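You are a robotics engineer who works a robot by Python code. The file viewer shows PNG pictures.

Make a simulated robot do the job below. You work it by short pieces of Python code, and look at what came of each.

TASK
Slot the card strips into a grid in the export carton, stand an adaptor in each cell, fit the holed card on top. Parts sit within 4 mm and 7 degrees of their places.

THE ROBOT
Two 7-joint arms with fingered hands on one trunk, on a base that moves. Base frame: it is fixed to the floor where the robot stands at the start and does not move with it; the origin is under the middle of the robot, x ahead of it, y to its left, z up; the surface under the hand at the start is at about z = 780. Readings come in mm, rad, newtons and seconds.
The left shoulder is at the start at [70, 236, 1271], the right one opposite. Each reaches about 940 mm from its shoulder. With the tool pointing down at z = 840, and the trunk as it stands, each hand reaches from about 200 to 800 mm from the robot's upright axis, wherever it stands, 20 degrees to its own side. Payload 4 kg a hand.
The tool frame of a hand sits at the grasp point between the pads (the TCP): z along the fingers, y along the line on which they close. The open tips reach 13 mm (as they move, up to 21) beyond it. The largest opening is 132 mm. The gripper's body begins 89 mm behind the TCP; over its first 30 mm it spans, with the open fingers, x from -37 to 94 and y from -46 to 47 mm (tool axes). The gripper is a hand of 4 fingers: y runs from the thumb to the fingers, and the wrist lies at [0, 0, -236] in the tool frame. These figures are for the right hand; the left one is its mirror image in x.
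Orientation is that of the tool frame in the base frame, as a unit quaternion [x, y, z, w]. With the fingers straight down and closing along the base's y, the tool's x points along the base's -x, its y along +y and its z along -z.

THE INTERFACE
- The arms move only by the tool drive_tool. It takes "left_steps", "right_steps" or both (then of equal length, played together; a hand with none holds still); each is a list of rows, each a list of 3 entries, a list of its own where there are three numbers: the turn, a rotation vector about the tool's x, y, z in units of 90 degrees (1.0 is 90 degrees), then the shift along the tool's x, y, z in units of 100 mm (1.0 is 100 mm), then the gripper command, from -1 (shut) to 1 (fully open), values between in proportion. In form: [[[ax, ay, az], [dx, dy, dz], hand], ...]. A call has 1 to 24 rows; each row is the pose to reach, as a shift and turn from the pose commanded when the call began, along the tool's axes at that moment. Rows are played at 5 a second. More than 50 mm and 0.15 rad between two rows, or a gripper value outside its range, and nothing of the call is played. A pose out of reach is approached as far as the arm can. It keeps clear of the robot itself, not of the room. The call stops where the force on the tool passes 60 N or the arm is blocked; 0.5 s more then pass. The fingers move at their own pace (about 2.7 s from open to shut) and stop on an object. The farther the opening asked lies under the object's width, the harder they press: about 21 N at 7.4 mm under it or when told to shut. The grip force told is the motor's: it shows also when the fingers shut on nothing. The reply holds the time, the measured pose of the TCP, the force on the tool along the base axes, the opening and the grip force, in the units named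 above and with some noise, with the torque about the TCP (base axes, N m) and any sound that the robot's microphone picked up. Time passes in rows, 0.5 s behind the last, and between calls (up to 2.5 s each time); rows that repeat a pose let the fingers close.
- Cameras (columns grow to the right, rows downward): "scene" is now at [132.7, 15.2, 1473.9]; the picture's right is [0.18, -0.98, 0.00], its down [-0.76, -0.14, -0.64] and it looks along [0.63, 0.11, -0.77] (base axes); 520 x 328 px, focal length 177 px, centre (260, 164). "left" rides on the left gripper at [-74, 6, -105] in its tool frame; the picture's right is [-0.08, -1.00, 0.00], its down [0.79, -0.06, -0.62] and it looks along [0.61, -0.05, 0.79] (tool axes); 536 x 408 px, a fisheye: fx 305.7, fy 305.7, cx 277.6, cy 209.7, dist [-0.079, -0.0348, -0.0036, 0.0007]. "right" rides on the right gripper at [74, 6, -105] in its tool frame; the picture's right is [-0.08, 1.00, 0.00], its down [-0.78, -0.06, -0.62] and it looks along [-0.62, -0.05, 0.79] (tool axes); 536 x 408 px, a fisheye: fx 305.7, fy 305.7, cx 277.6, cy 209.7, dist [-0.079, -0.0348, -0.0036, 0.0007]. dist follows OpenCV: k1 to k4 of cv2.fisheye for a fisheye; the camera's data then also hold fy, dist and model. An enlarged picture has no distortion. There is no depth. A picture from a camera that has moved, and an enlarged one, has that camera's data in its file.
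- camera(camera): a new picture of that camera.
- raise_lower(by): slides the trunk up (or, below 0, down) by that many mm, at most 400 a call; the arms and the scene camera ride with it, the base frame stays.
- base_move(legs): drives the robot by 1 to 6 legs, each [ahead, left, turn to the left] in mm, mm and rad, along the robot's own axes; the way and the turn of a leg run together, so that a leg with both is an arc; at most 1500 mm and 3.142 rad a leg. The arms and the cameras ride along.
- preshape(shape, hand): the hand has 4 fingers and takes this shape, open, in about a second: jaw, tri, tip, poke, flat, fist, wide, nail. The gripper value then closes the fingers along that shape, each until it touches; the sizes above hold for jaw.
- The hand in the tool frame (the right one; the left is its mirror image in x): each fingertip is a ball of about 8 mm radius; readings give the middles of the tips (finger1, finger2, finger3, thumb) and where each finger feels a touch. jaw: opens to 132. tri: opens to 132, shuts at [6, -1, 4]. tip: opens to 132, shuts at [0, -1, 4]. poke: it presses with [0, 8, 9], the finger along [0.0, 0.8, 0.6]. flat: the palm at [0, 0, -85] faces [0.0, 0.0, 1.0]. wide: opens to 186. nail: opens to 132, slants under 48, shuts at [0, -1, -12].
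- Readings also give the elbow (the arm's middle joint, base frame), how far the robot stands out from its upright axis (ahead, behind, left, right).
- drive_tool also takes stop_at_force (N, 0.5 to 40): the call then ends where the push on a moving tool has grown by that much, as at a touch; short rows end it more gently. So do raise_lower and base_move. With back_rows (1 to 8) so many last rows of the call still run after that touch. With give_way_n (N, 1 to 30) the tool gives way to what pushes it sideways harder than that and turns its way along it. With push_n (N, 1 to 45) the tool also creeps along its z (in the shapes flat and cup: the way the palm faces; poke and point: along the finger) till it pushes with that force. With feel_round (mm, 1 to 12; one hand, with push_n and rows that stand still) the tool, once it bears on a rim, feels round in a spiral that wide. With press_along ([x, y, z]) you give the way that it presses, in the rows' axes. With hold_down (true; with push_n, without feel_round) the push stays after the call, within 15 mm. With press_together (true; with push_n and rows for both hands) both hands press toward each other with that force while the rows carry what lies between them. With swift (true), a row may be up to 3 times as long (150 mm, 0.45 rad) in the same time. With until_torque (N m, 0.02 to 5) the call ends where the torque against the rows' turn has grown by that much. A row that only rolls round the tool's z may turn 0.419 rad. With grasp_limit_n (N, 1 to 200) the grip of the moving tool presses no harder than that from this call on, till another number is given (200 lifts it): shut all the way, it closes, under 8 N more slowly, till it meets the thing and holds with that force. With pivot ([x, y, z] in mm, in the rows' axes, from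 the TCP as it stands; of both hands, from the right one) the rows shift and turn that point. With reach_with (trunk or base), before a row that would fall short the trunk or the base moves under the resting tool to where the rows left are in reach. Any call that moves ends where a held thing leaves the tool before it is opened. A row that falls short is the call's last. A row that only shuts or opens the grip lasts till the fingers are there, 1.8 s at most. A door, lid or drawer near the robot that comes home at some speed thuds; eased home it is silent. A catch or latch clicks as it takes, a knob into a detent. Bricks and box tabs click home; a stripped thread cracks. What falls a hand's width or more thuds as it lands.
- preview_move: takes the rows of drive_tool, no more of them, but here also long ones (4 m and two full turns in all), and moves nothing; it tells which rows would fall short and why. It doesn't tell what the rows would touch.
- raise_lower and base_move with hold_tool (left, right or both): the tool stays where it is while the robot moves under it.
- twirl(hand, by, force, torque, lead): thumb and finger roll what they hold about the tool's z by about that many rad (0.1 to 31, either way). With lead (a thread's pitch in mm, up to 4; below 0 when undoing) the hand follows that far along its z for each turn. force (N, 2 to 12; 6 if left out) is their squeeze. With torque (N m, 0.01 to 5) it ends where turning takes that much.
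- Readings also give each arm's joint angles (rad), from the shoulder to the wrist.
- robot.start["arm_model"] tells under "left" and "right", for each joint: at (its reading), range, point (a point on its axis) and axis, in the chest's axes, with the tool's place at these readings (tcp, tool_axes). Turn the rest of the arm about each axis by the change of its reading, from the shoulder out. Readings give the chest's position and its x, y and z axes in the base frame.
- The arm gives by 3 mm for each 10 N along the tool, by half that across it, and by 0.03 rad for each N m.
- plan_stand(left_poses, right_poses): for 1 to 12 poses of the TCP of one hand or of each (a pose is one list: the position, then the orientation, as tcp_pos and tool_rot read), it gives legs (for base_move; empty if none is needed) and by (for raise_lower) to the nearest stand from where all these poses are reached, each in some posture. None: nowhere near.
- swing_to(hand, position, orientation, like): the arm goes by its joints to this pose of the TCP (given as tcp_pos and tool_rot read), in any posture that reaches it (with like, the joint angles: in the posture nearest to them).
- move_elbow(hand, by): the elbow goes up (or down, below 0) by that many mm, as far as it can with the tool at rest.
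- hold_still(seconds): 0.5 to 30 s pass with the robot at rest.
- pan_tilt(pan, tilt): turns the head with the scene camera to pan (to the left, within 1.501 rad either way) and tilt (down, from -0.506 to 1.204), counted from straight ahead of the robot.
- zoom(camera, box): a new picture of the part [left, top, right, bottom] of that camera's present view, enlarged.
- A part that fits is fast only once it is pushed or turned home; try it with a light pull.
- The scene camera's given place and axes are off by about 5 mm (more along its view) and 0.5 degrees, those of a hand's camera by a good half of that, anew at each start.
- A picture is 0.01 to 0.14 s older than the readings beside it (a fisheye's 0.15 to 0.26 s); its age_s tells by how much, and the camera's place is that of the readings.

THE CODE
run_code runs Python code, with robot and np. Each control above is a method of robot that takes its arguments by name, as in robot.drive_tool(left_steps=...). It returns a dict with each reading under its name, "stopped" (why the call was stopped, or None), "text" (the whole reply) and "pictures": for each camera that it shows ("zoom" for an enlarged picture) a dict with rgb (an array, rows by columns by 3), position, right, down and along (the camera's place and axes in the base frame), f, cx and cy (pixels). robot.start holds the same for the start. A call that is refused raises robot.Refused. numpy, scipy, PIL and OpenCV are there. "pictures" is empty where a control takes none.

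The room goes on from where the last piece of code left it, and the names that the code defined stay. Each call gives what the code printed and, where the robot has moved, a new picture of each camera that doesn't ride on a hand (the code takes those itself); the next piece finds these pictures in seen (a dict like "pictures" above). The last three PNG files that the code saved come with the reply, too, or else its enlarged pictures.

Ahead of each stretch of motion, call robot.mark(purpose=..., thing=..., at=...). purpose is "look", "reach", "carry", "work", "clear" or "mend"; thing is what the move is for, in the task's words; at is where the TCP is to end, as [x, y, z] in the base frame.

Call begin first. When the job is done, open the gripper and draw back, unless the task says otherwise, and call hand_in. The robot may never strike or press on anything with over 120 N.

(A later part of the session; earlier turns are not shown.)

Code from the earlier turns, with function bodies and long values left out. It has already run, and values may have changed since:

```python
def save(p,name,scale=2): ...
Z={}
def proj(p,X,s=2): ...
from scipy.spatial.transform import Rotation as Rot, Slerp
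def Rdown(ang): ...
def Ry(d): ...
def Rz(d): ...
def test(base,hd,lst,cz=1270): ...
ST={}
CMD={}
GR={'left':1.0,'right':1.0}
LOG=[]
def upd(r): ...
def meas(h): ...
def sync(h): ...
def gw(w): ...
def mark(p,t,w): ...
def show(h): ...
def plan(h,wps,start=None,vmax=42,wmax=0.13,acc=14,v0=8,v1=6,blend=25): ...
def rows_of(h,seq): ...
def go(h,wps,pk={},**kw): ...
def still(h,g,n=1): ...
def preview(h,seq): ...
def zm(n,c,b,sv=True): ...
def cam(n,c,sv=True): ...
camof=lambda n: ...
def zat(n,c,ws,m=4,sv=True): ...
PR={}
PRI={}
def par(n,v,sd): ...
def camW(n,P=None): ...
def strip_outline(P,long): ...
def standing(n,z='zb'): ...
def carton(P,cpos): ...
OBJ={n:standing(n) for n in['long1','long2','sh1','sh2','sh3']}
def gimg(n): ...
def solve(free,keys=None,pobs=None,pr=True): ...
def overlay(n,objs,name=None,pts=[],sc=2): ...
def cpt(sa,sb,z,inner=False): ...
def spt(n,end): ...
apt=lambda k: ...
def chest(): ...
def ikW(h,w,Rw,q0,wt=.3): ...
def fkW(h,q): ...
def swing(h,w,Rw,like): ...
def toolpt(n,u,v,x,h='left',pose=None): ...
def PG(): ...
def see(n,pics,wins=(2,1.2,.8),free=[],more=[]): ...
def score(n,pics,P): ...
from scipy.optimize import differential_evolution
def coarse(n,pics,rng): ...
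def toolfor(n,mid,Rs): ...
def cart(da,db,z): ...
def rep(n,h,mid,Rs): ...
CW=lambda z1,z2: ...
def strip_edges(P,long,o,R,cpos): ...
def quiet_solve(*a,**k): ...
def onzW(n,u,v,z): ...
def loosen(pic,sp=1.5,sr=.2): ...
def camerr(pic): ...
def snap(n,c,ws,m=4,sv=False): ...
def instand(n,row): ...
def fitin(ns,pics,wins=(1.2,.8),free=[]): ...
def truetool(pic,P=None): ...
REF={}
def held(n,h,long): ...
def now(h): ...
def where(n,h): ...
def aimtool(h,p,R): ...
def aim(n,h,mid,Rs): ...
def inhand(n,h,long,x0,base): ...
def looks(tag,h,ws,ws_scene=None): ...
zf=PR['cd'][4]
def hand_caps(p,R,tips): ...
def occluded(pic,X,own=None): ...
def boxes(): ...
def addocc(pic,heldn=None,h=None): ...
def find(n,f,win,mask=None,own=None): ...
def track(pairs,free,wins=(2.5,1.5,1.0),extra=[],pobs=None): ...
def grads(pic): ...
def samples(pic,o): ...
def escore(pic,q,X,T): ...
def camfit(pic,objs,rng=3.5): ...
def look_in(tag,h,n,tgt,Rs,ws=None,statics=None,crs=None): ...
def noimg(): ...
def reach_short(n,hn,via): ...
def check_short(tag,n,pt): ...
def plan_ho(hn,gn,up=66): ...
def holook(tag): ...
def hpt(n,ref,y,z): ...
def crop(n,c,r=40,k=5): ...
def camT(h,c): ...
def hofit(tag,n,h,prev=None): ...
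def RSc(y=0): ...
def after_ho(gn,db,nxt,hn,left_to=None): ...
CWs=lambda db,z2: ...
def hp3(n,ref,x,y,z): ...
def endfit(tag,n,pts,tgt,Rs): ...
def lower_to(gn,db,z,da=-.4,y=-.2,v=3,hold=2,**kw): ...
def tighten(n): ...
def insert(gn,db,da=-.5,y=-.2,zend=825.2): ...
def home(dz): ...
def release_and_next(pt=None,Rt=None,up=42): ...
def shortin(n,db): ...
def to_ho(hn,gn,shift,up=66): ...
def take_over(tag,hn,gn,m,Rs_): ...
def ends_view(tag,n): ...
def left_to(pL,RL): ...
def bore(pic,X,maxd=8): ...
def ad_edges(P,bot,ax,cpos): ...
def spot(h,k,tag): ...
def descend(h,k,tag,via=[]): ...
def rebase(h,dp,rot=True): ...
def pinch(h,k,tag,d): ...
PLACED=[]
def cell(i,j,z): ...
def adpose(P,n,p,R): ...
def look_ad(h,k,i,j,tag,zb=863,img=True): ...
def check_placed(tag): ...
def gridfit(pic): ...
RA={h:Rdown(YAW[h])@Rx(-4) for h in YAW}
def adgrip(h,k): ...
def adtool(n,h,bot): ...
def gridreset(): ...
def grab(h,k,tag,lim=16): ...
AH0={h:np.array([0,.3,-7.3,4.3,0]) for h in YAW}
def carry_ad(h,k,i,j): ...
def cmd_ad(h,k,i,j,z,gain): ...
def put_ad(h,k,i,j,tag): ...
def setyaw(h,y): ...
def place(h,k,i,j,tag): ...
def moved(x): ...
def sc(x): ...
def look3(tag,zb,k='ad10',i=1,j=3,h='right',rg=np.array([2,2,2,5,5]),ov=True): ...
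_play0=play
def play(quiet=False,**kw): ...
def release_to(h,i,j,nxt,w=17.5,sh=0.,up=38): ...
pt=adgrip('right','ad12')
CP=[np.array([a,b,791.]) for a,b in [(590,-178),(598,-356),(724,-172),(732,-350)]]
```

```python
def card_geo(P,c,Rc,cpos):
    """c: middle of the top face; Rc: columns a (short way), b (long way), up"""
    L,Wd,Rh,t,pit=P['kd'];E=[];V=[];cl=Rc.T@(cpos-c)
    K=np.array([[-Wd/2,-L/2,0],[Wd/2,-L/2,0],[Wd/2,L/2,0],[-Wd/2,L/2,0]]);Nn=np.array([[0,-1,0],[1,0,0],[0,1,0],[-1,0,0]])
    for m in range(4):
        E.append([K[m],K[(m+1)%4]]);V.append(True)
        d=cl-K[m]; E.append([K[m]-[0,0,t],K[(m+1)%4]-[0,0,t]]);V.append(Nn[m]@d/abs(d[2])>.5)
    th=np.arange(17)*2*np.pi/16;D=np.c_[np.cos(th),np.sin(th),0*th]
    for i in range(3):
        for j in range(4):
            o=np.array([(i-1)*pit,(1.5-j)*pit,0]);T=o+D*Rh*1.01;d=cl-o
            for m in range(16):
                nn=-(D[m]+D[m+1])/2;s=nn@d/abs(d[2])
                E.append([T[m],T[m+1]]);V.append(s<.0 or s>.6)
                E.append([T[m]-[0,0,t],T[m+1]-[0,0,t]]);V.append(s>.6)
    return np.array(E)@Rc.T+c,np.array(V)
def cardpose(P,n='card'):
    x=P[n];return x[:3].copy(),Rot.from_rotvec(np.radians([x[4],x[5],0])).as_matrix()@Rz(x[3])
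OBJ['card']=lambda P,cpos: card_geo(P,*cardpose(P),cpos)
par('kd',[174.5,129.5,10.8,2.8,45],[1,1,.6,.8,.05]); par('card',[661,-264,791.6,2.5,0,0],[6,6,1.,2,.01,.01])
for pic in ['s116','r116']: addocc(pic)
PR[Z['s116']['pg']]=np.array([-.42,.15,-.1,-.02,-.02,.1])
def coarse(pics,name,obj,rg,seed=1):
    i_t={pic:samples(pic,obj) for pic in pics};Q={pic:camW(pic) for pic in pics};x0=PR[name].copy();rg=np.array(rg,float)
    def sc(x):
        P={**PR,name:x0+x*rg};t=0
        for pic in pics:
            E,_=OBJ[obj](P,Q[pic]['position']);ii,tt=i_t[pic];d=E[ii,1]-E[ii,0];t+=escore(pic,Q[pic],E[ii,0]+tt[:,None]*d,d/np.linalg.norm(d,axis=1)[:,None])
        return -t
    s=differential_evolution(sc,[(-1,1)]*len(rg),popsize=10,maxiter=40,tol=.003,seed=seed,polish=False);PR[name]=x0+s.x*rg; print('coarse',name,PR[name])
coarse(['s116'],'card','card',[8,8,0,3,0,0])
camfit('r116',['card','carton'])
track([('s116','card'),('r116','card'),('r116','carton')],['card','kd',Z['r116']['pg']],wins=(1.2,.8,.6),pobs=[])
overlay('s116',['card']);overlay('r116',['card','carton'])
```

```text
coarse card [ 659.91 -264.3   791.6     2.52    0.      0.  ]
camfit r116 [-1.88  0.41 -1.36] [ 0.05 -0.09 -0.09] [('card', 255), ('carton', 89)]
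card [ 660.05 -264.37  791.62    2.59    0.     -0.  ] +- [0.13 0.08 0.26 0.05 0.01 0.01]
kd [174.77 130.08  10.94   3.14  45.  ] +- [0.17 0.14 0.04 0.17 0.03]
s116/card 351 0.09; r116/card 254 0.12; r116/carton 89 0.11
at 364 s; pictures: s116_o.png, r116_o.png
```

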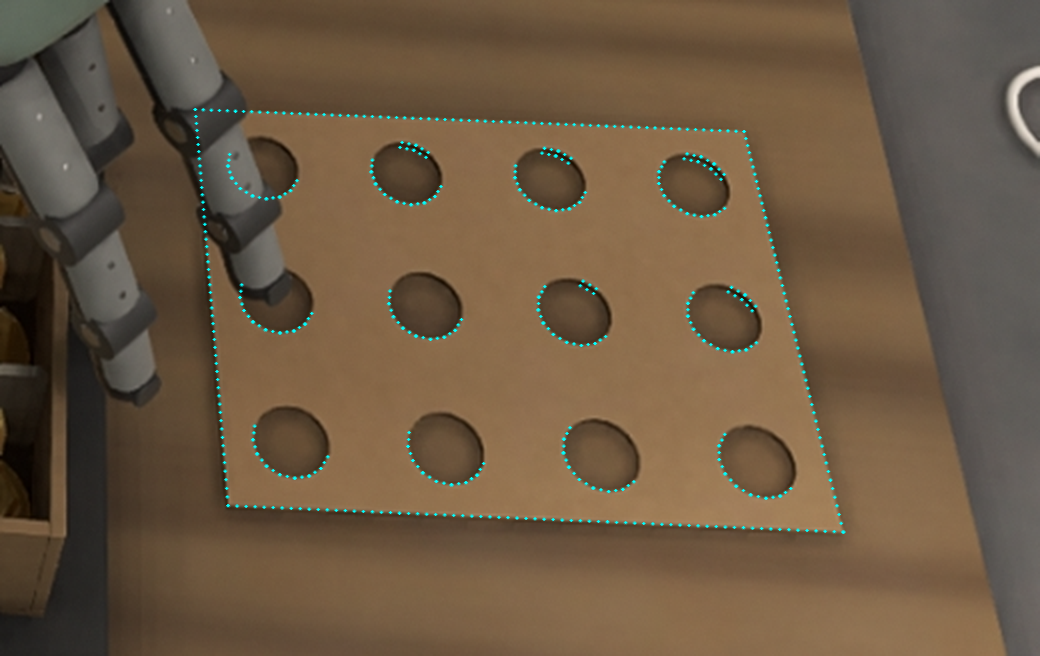

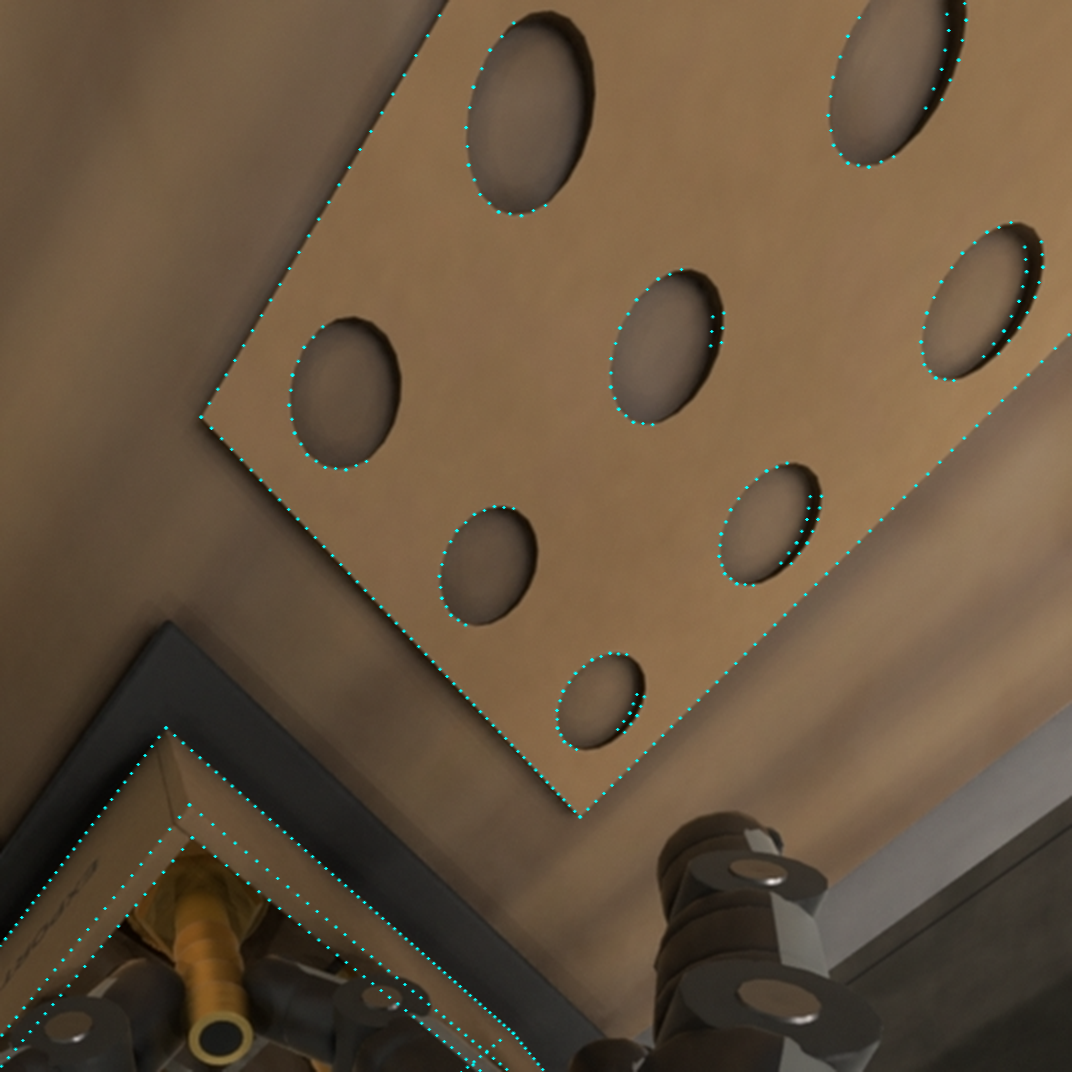

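```python
h='right'
release_to(h,2,3,None,w=17.5,sh=0.)
c=PR['card']; RC=Rdown(270+c[3]); p=CMD[h][0]
mark('reach','holed card',[c[0],c[1],792])
seq=plan(h,[(p+[0,0,36],None,gw(17.5),12),([c[0],c[1],885],RC,gw(80),30)],blend=14,v0=4,v1=5,acc=12); print(len(seq))
play(**{h:seq})
upd(robot.preshape(shape='nail',hand=h)); GR[h]=1.; print(ST[h+'_fingertips'],ST[h+'_opening'])
seq=plan(h,[([c[0],c[1],822],RC,gw(36),8)],v0=5,v1=3,acc=5); print(len(seq))
play(**{h:seq+[seq[-1]]*3}); print(ST[h+'_fingertips'])
check_placed('117')
snap('r117','right',[np.array([c[0]+s*45,c[1]+u*50,792.]) for s in(-1,1) for u in(-1,1)]+[CMD[h][0]+[0,s*40,20] for s in(-1,1)],m=8); save(Z['r117'],'r117.png')
snap('s117b','scene',CP+[CMD[h][0]+[0,0,60]],m=8); save(Z['s117b'],'s117b.png'); save(Z['s117'],'s117.png')
```

```text
open 14.7 None
14
right W[ 658.9  -263.65  884.8 ] err[-1.14  0.72 -0.2 ] rot[ 0.16  0.45 -0.3 ] F[-0.2   0.46 -0.4 ] open 78.2 gf 0.2 q[ 1.88  0.46 -2.24  1.86 -0.99  0.13 -1.93] stop=None t=369.1
[[22.7, 103.0, -12.0], [-0.7, 73.8, 6.4], [-22.4, 102.8, -11.8], [0.4, -73.2, 5.6]] 131.9
9
right W[ 659.23 -265.28  822.5 ] err[-0.82 -0.91  0.5 ] rot[ 0.04  0.46 -0.3 ] F[-0.34 -0.12  0.4 ] open 37.2 gf 0.1 q[ 1.71  0.46 -2.22  1.76 -0.97  0.02 -2.  ] stop=None t=372.8
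[[23.4, 101.0, -10.0], [0.1, 26.3, -10.8], [-24.0, 102.4, -12.8], [-0.2, -29.3, -11.1]]
stem tops off their cell middles [[-2.5, -0.1], [-0.5, -0.4], [0.5, -0.0], [0.1, -0.3], [2.0, 1.1], [-0.8, -0.2], [-1.4, 0.6], [0.3, -0.4], [0.4, -0.6], [-1.7, -1.5], [0.2, -0.1], [-1.9, -1.5]]
at 373 s; pictures: scene, r117.png, s117b.png, s117.png
```

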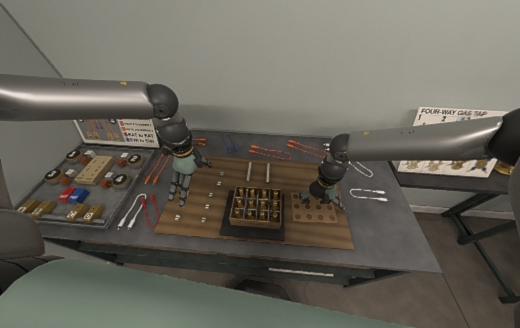

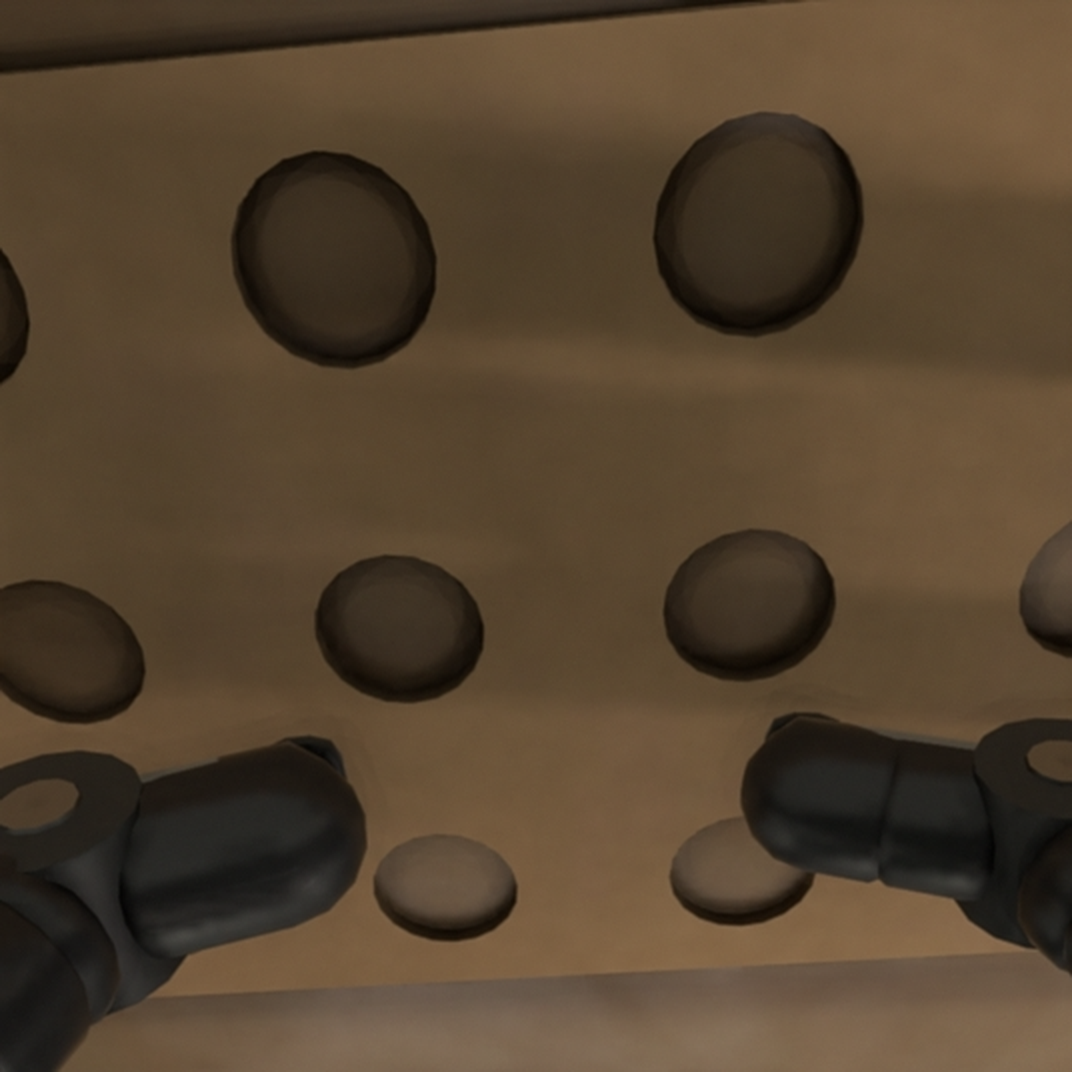

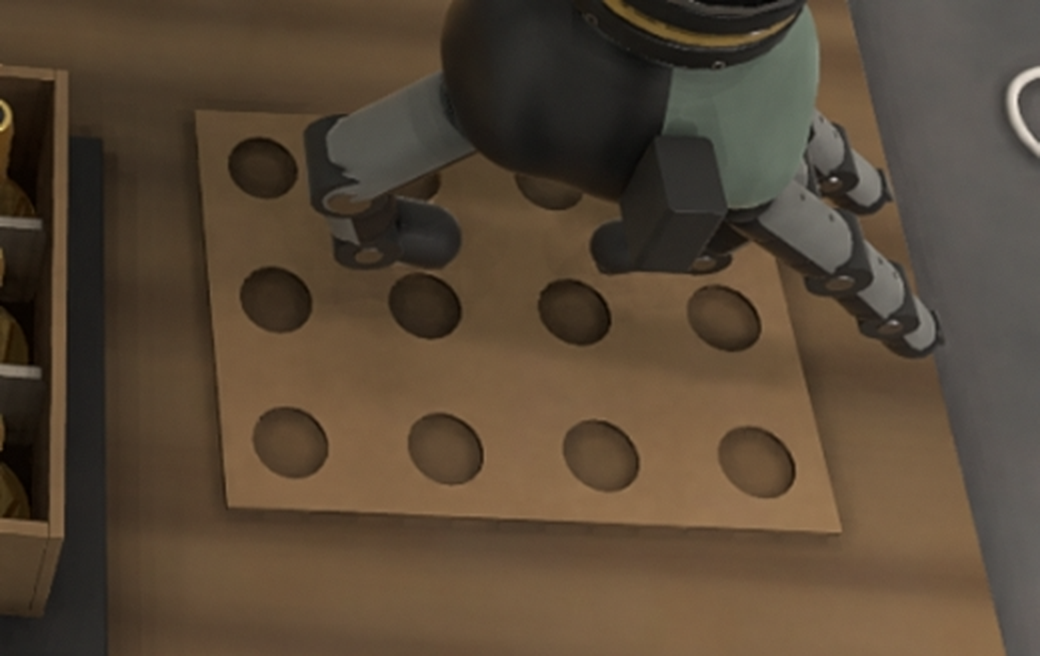

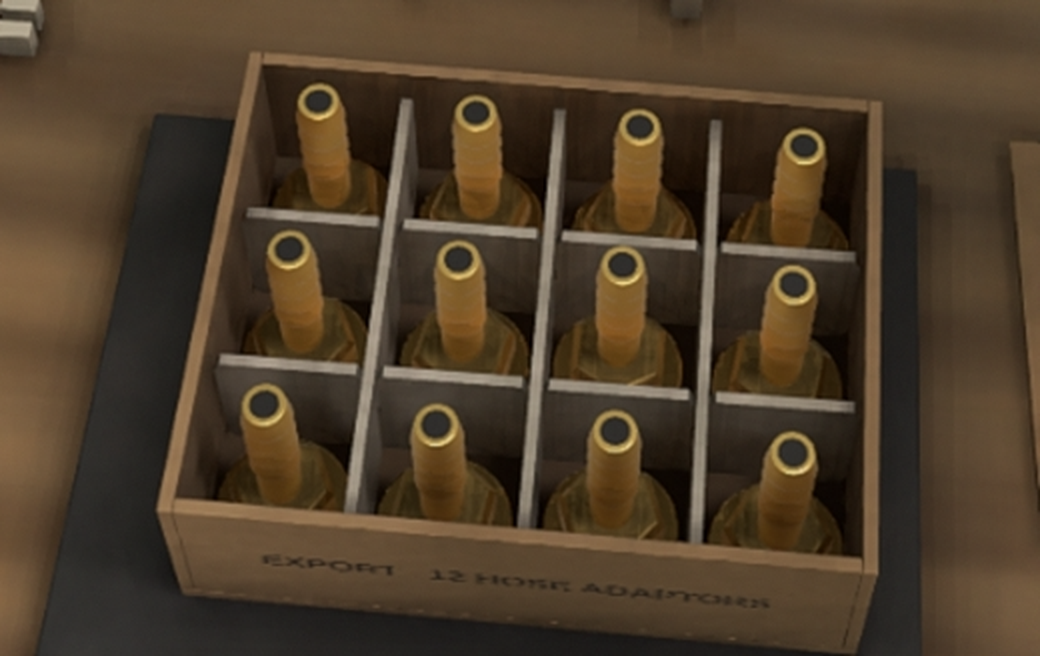

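```python
pic='r117'; addocc(pic); REF[h]=pic
camfit(pic,['card']); pn,Rn=now(h); print('true-read',pn-meas(h)[0],'true-cmd',pn-CMD[h][0])
q=camW(pic)
def ray_tool(pic,u,v,x):
    q=camW(pic);pn,Rn=truetool(pic);d=q['along']+q['right']*(u/2-q['cx'])/q['f']+q['down']*(v/2-q['cy'])/q['f'];o=Rn.T@(q['position']-pn);d=Rn.T@d;return o+d*(x-o[0])/d[0]
for nm,u,v,x in [('thumb ball',290,832,0),('thumb pivot',35,803,9),('thumb nail',328,742,5),('thumb nail2',345,778,0),('finger ball',815,795,0),('finger pivot',1060,762,9),('finger nail',780,718,5)]: print(nm,ray_tool(pic,u,v,x))
c,Rc=cardpose(PR); print('card centre in tool',Rn.T@(c-pn), (Rn.T@Rc).round(3))
for t in ST[h+'_fingertips']: print(t,proj(q,pn+Rn@np.array(t)))
snap('rz','right',[pn+Rn@np.array([0,y,z]) for y in(-60,-15) for z in(-35,5)],m=4); save(Z['rz'],'rz.png')
snap('rz2','right',[pn+Rn@np.array([0,y,z]) for y in(60,15) for z in(-35,5)],m=4); save(Z['rz2'],'rz2.png')
```

```text
camfit r117 [-0.34  0.35 -0.47] [ 0.07 -0.05  0.03] [('card', 206)]
true-read [ 0.83  1.5  -0.54] true-cmd [ 0.01  0.59 -0.04]
thumb ball [  0.   -29.38  -9.96]
thumb pivot [  9.   -51.92 -14.52]
thumb nail [  5.   -25.73  -1.15]
thumb nail2 [  0.   -24.8   -0.98]
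finger ball [ 0.   25.03 -8.85]
finger pivot [  9.    45.41 -17.59]
finger nail [ 5.   22.27 -1.81]
card centre in tool [ 0.18  0.66 30.34] [[ 1.   -0.01 -0.01]
 [-0.01 -1.   -0.  ]
 [-0.01  0.   -1.  ]]
[23.4, 101.0, -10.0] [[1706.84  540.21]]
[0.1, 26.3, -10.8] [[830.93 805.16]]
[-24.0, 102.4, -12.8] [[1521.31  949.92]]
[-0.2, -29.3, -11.1] [[289.35 840.38]]
at 373 s; pictures: rz.png, rz2.png
```

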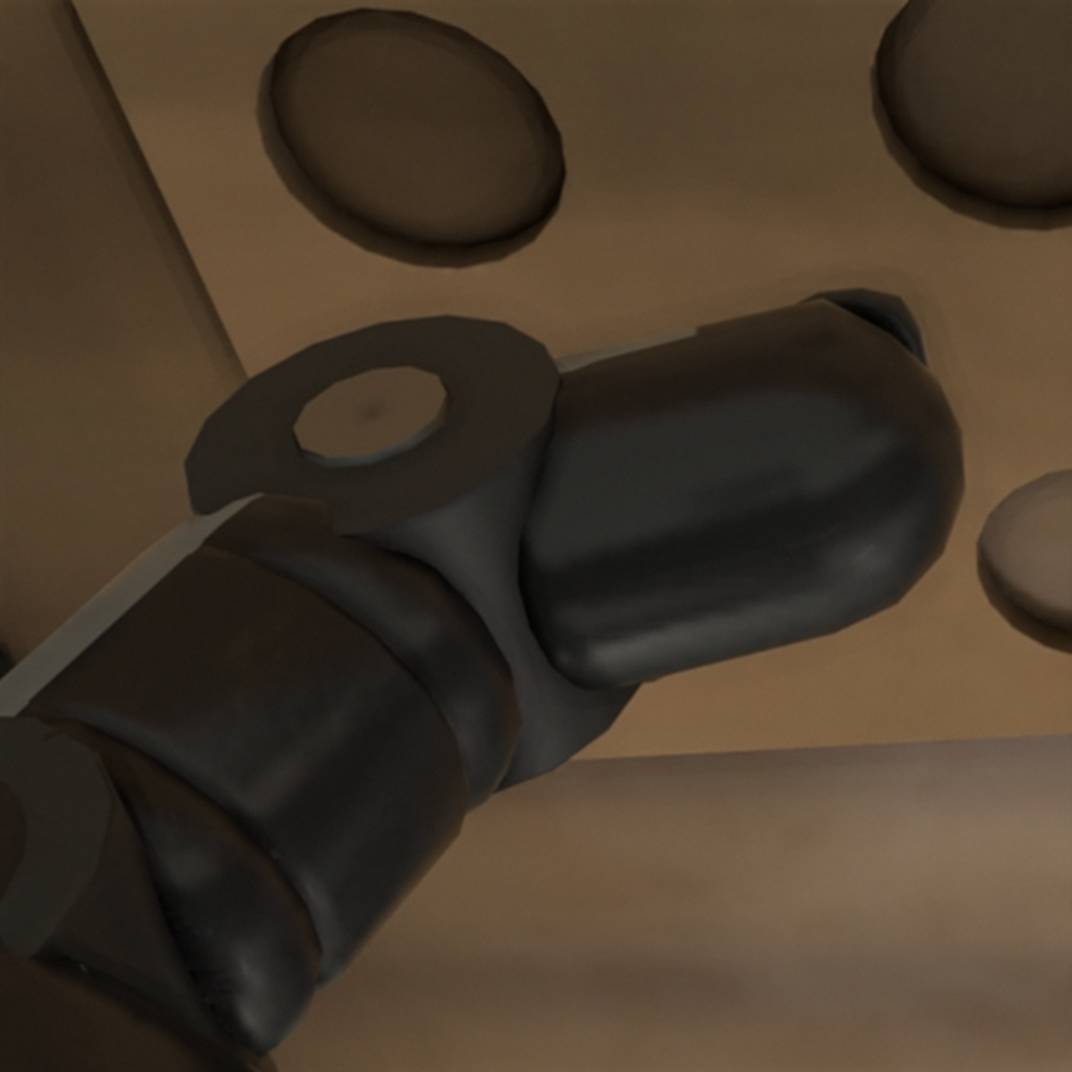

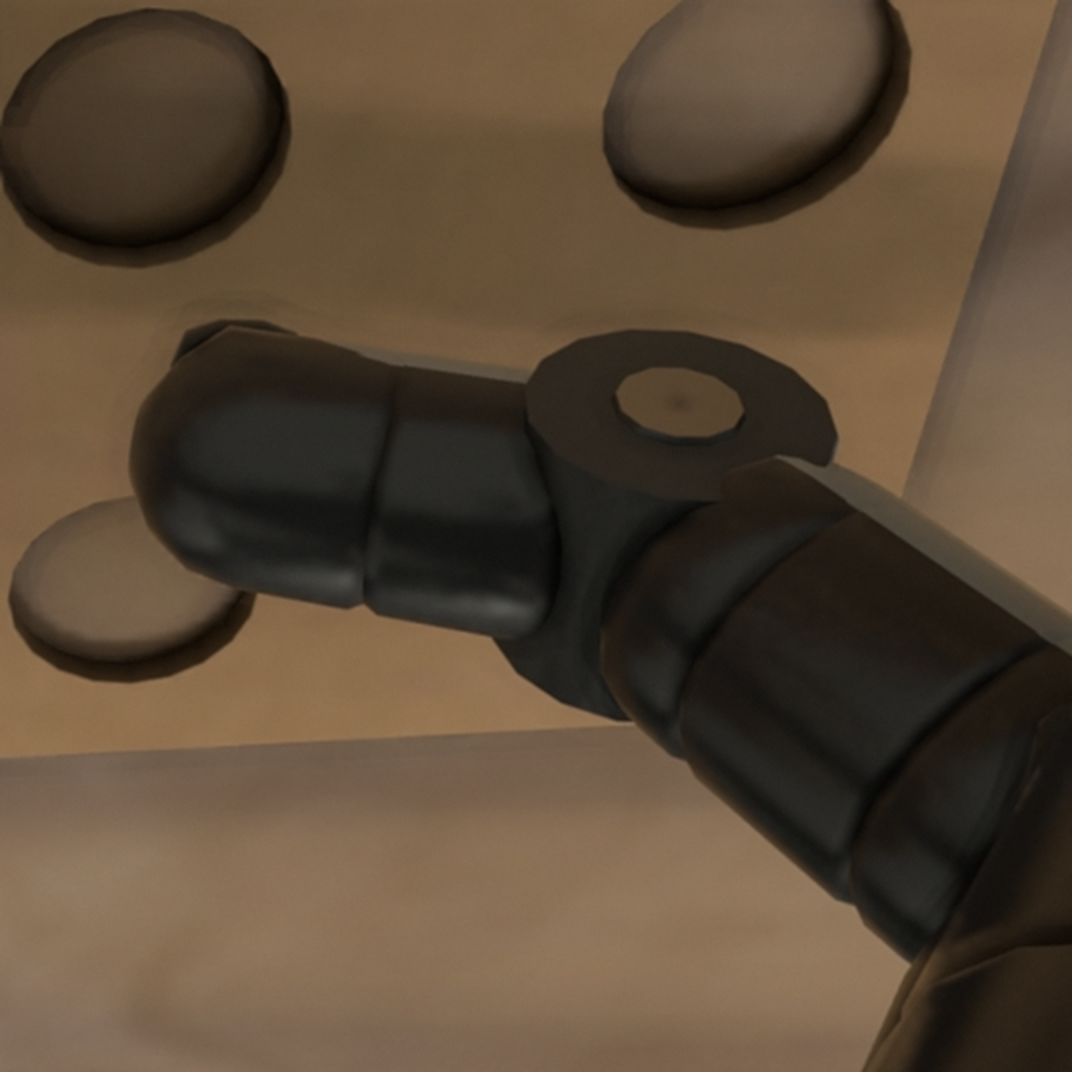

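```python
c,Rc=cardpose(PR); pn,Rn=now(h)
CMD[h]=(CMD[h][0]+.7*(pn-CMD[h][0]),Rn)
want=np.r_[c[:2],788.6+3.5]-RC@[0,-1.4,0]
seq=plan(h,[(want+[0,0,12],RC,gw(28),7),(want,RC,gw(28),5)],v0=4,v1=2,blend=3,vmax=7); print(len(seq))
play(**{h:seq+[seq[-1]]*2}); print(ST[h+'_fingertips'])
def look_card(tag,m=8):
    pic='r'+tag; c,Rc=cardpose(PR)
    snap(pic,'right',[c+[s*40,u*50,0] for s in(-1,1) for u in(-1,1)],m=m); addocc(pic); REF[h]=pic; camfit(pic,['card'],rng=3)
    pn,Rn=now(h); print('card centre in tool',Rn.T@(c-pn),'true-cmd',pn-CMD[h][0],'true-read',pn-meas(h)[0]); save(Z[pic],pic+'.png')
look_card('118')
```

```text
6
right W[ 660.25 -265.32  790.9 ] err[ 0.14  0.45 -1.2 ] rot[-0.02 -0.23  0.15] F[ 0.12 -0.34 -0.7 ] open 28.3 gf 0.0 q[ 1.62  0.46 -2.2   1.71 -0.96 -0.04 -2.05] stop=None t=374.6
[[22.9, 98.8, -8.6], [0.5, 21.2, -11.5], [-22.9, 100.9, -11.2], [-0.4, -23.5, -12.3]]
camfit r118 [ 0.02 -0.54 -1.95] [ 0.09 -0.03  0.01] [('card', 209)]
card centre in tool [ 0.02 -0.5  -0.99] true-cmd [-0.05  0.9  -1.47] true-read [-0.19  0.45 -0.27]
at 375 s; pictures: scene, r118.png
```

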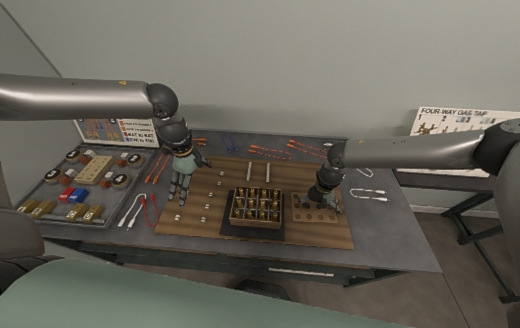

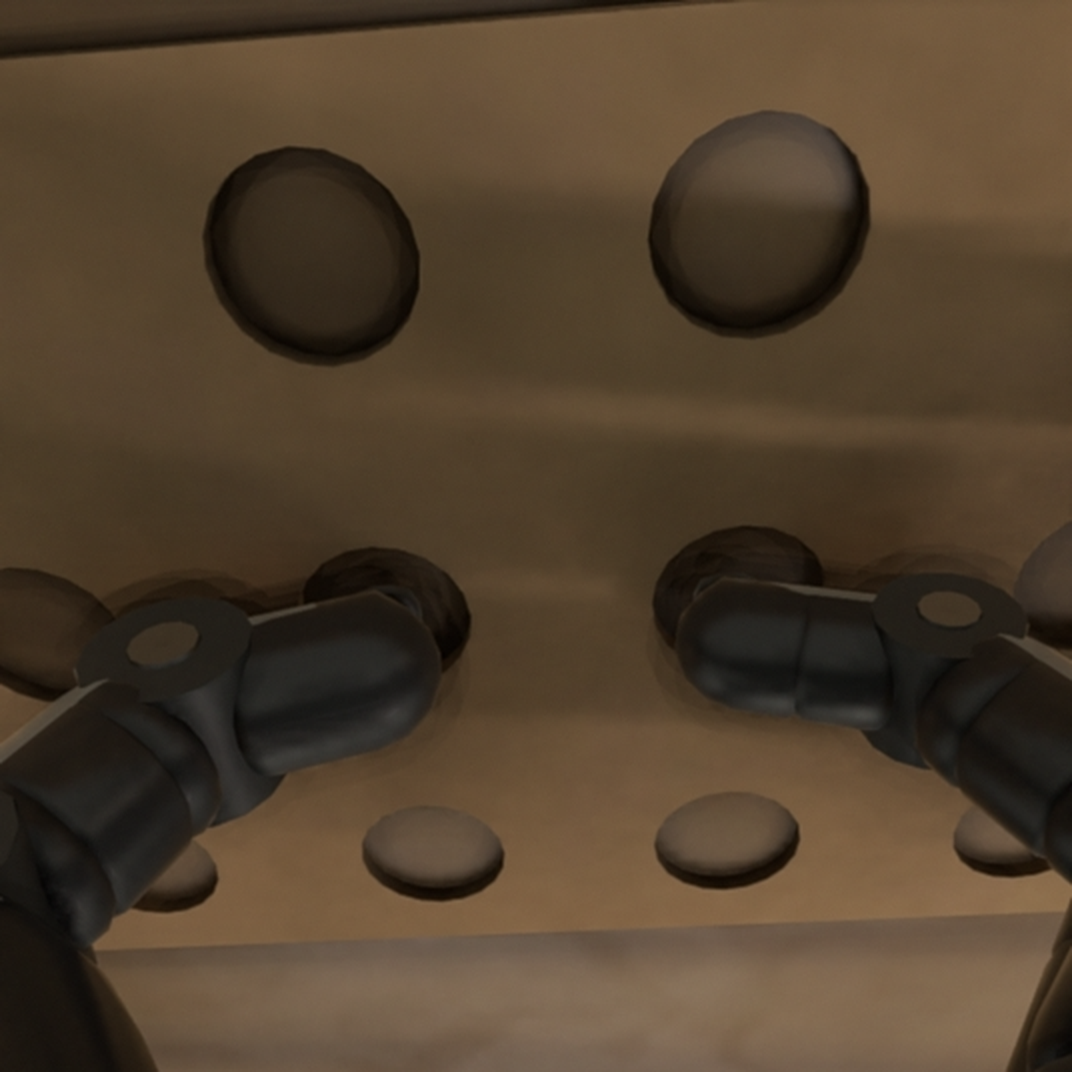

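```python
p,R=CMD[h]; mark('work','holed card',p-[0,0,4]); ST.pop(h+'_touch',None)
r=play(**{h:[(p,R,gw(28))]*4},push_n=3); print(r['text'][-600:]); sync(h); print(ST[h+'_fingertips'])
look_card('119')
```

```text
right W[ 659.79 -265.52  788.1 ] err[-0.32  0.25 -4.  ] rot[ 0.09 -0.24  0.26] F[-0.85  0.31  2.2 ] open 28.4 gf 0.0 q[ 1.61  0.46 -2.2   1.7  -0.96 -0.04 -2.05] stop=None t=375.9
  | right_touch: [-, -, -, [-0.1, -33.9, -5.7]]
s: [[23.0, 101.8, -11.7], [0.5, 21.2, -11.5], [-23.1, 101.8, -12.2], [-0.3, -23.7, -12.2]]
right_touch: [-, -, -, [-0.1, -33.9, -5.7]]
right_joint angles: [1.614, 0.456, -2.197, 1.703, -0.958, -0.04, -2.051]
right_elbow: [634.6, -326.6, 1264.2]
right joints allow a turn about the tool's z of: [5.236, -1.047]
trunk travel left (down, up): [-750.0, 190.0]
robot x, y, heading: [192.7, -25.4, 0.159]
stands out: [598.0, 288.0, 586.0, 445.0]
chest position: [192.9, -24.0, 1268.8]
chest axes: [[0.9881, 0.1541, -0.0034], [-0.1541, 0.9881, -0.0007], [0.0033, 0.0012, 1.0]]
head pan, tilt: [0.176, 0.878]
[[23.0, 101.8, -11.7], [0.5, 21.2, -11.5], [-23.1, 101.8, -12.2], [-0.3, -23.7, -12.2]]
camfit r119 [ 0.6   0.47 -0.28] [ 0.08 -0.01 -0.03] [('card', 218)]
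card centre in tool [-0.67 -0.51 -4.71] true-cmd [ 0.98  0.68 -1.19] true-read [ 0.98  0.68 -1.19]
at 376 s; pictures: scene, r119.png
```

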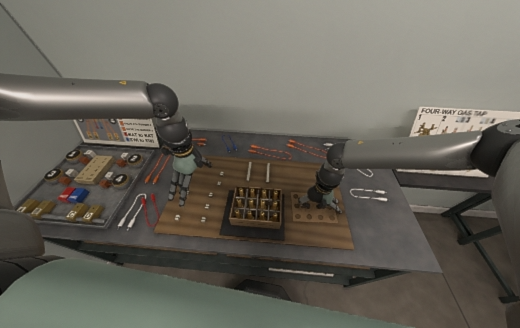

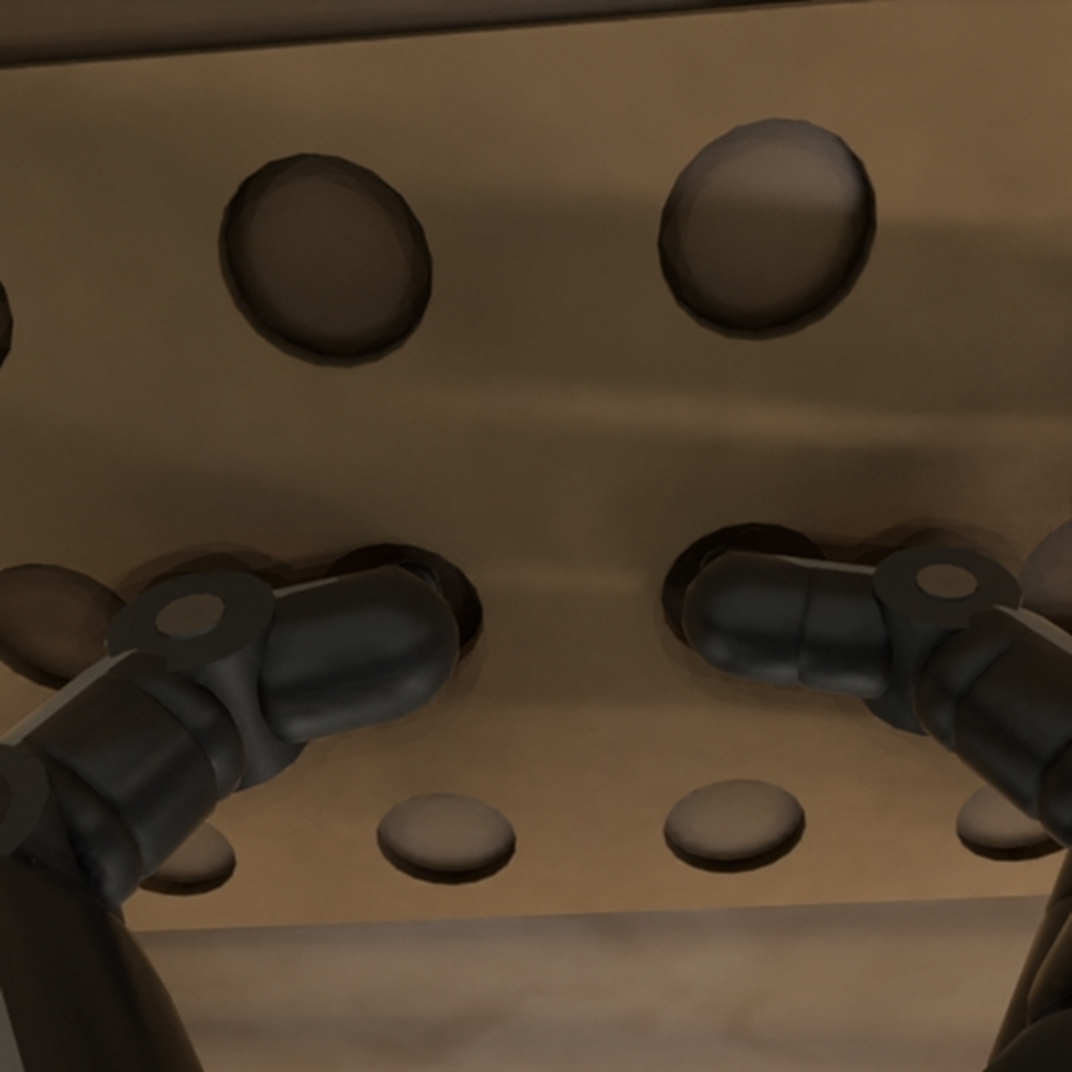

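```python
p,R=CMD[h]; ST.pop(h+'_touch',None)
r=play(**{h:[(p,R,-1)]*5},push_n=3,grasp_limit_n=5); sync(h); print(ST[h+'_fingertips'])
look_card('120')
```

```text
right W[ 659.46 -267.29  788.  ] err[-0.33 -1.77 -0.1 ] rot[-1.13  0.22 -0.12] F[ 0.5  -2.18  5.4 ] open 16.2 gf 4.8 q[ 1.62  0.45 -2.2   1.7  -0.97 -0.04 -2.04] stop=None t=377.8
  | right_touch: [[22.7, 96.5, 0.1], [-0.4, 10.3, -4.4], [-22.4, 96.2, -0.3], [0.6, -12.6, -3.8]]
[[23.0, 96.3, -6.3], [-0.2, 14.4, -11.4], [-22.3, 95.7, -6.1], [-0.8, -18.8, -12.1]]
camfit r120 [-0.43  0.08 -1.68] [ 0.24 -0.07 -0.15] [('card', 201)]
card centre in tool [-0.25 -2.19 -3.97] true-cmd [ 0.94  0.69 -0.32] true-read [ 0.94  0.69 -0.32]
at 378 s; pictures: scene, r120.png
```

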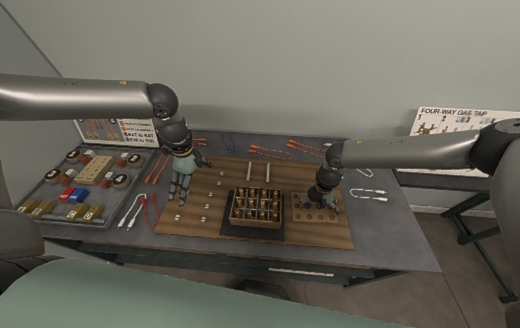

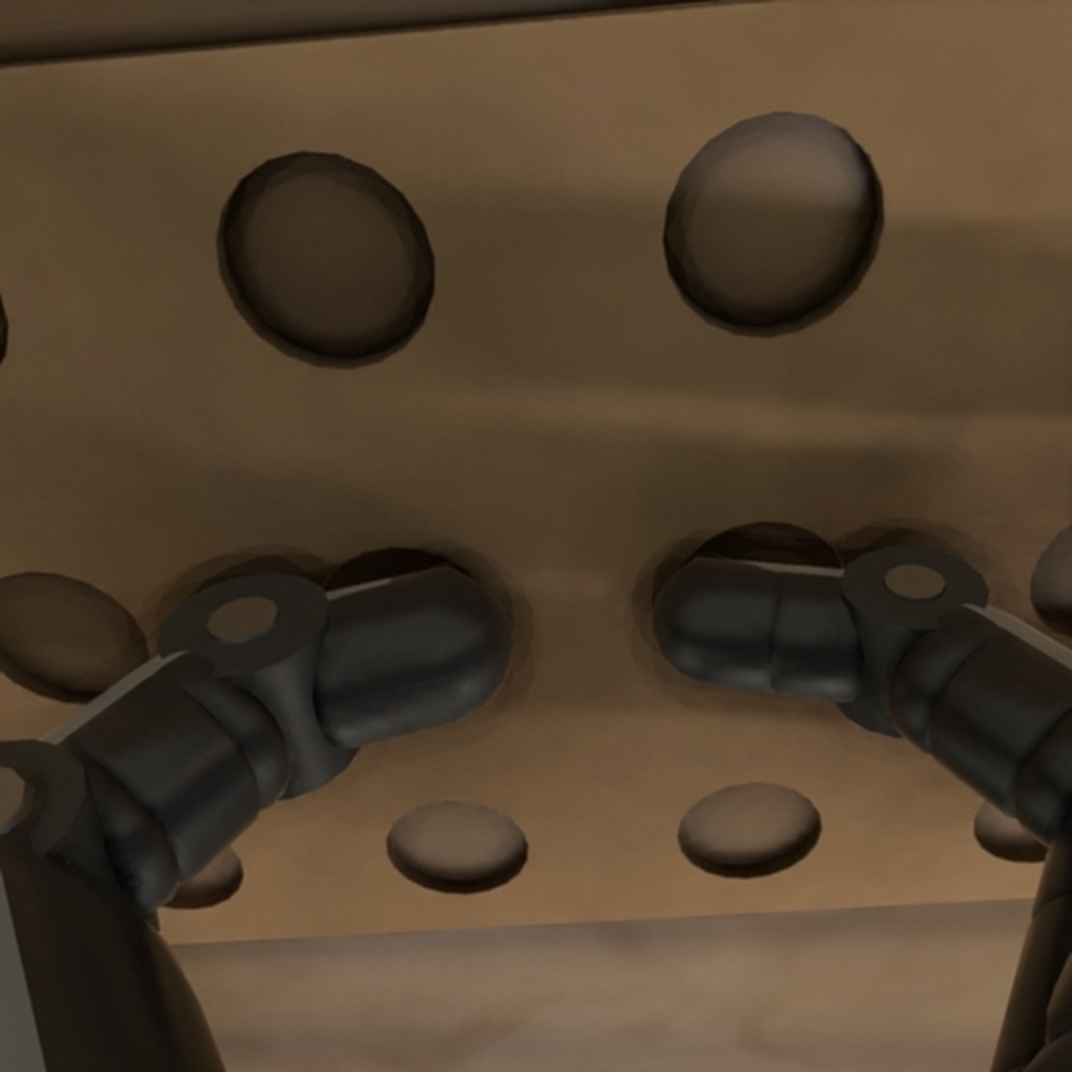

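```python
p,R=CMD[h]; mark('carry','holed card',cart(0,0,872))
r=play(**{h:[(p+[0,0,z],R,-1) for z in (4,11,18,22,22,22)]}); print(ST[h+'_fingertips'])
CK=[np.array([660+s*70,-264+u*92,z]) for s in(-1,1) for u in(-1,1) for z in(790,820)]
snap('s121','scene',CK,m=8); snap('r121','right',[np.array([660+s*55,-264+u*100,812.]) for s in(-1,1) for u in(-1,1)],m=8)
save(Z['s121'],'s121.png'); save(Z['r121'],'r121.png')
```

```text
STOPPED stopped in row 5 (right hand): the held thing left the tool; the commanded pose is now the measured one
right W[ 659.42 -265.74  806.1 ] err[0. 0. 0.] rot[0. 0. 0.] F[-0.36 -0.63  0.1 ] open 3.4 gf 0.0 q[ 1.65  0.47 -2.18  1.74 -0.99 -0.03 -2.03] stop=stopped in row 5 (right hand): the held thing left the tool; the commanded pose is now the measured one t=379.2
[[22.6, 102.3, -10.9], [0.0, 7.8, -10.7], [-23.2, 101.6, -12.7], [0.2, -12.9, -13.4]]
at 379 s; pictures: scene, s121.png, r121.png
```

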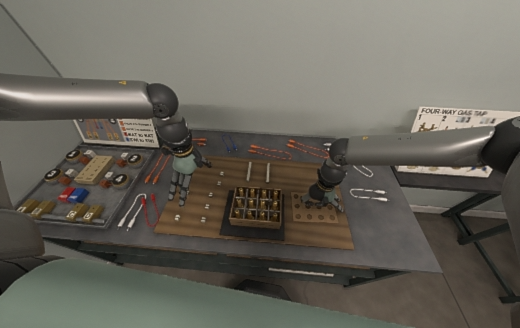

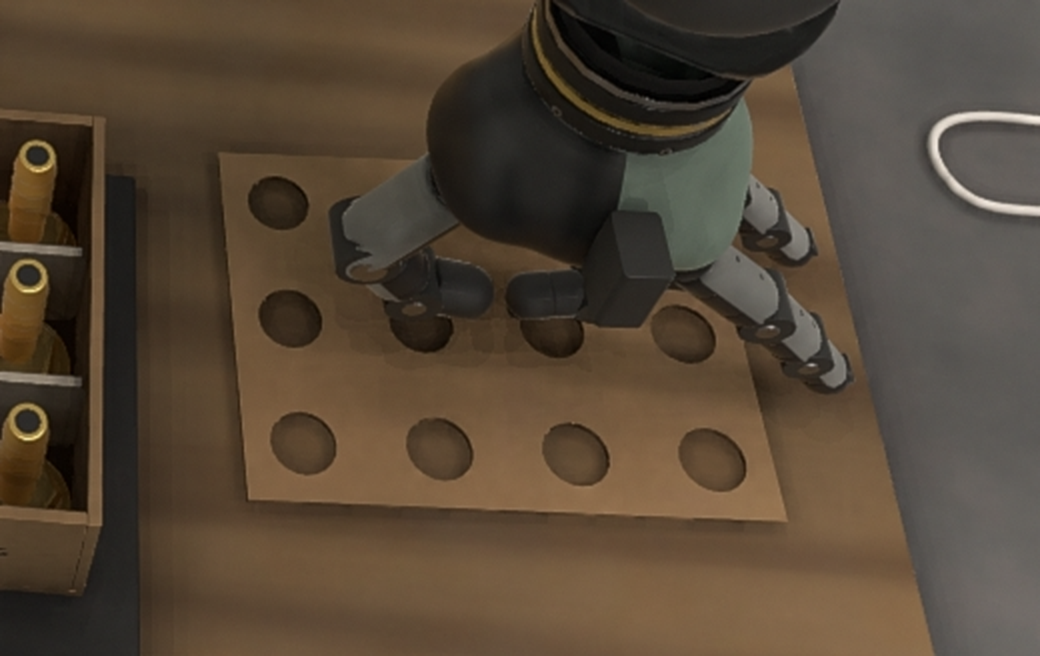

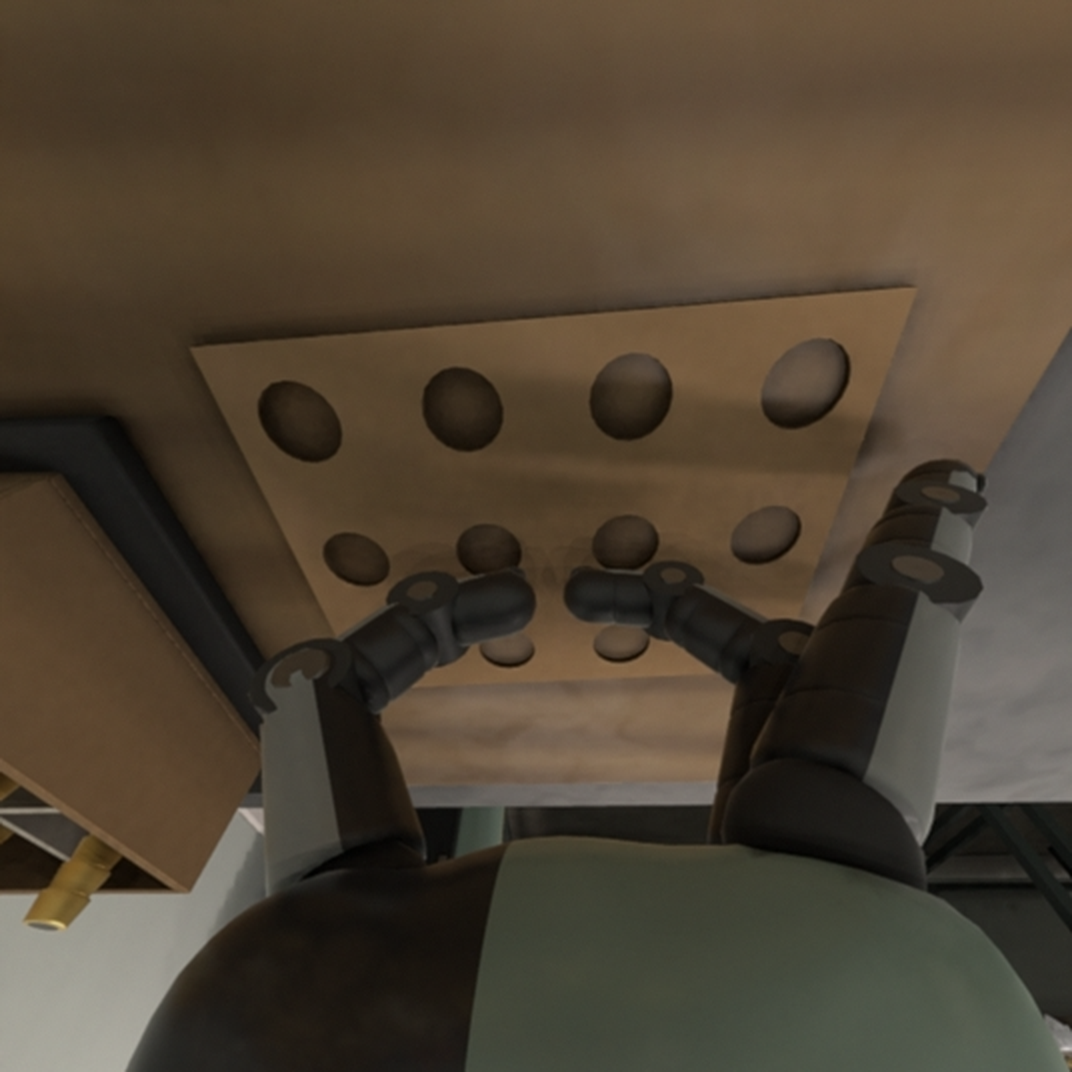

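```python
old=PR['card'].copy(); addocc('s121'); PR[Z['s121']['pg']]=np.array([-.42,.15,-.1,-.02,-.02,.1]); PRI['card']=(old,np.array([3,3,.01,2,.01,.01]))
track([('s121','card')],['card'],wins=(1.5,.8),pobs=[]); print(PR['card']-old)
pn,Rn=meas(h)
snap('rz','right',[pn+Rn@np.array([0,y,z]) for y in(-26,22) for z in(-22,5)],m=4); save(Z['rz'],'rz.png')
snap('lz','left',[pn+Rn@np.array([x,y,z]) for x in(-35,35) for y in(-26,22) for z in(-42,20)],m=4); save(Z['lz'],'lz.png')
pl,Rl=meas('left')
snap('sz','scene',[pl+Rl@np.array([x,y,z]) for x in(-30,30) for y in(-90,110) for z in(-60,20)],m=4); save(Z['sz'],'sz.png')
```

```text
card [ 660.36 -265.49  791.62    2.68    0.     -0.  ] +- [0.08 0.08 0.01 0.08 0.01 0.01]
s121/card 244 0.09
[ 0.31 -1.12  0.    0.09 -0.   -0.  ]
at 379 s; pictures: rz.png, lz.png, sz.png
```

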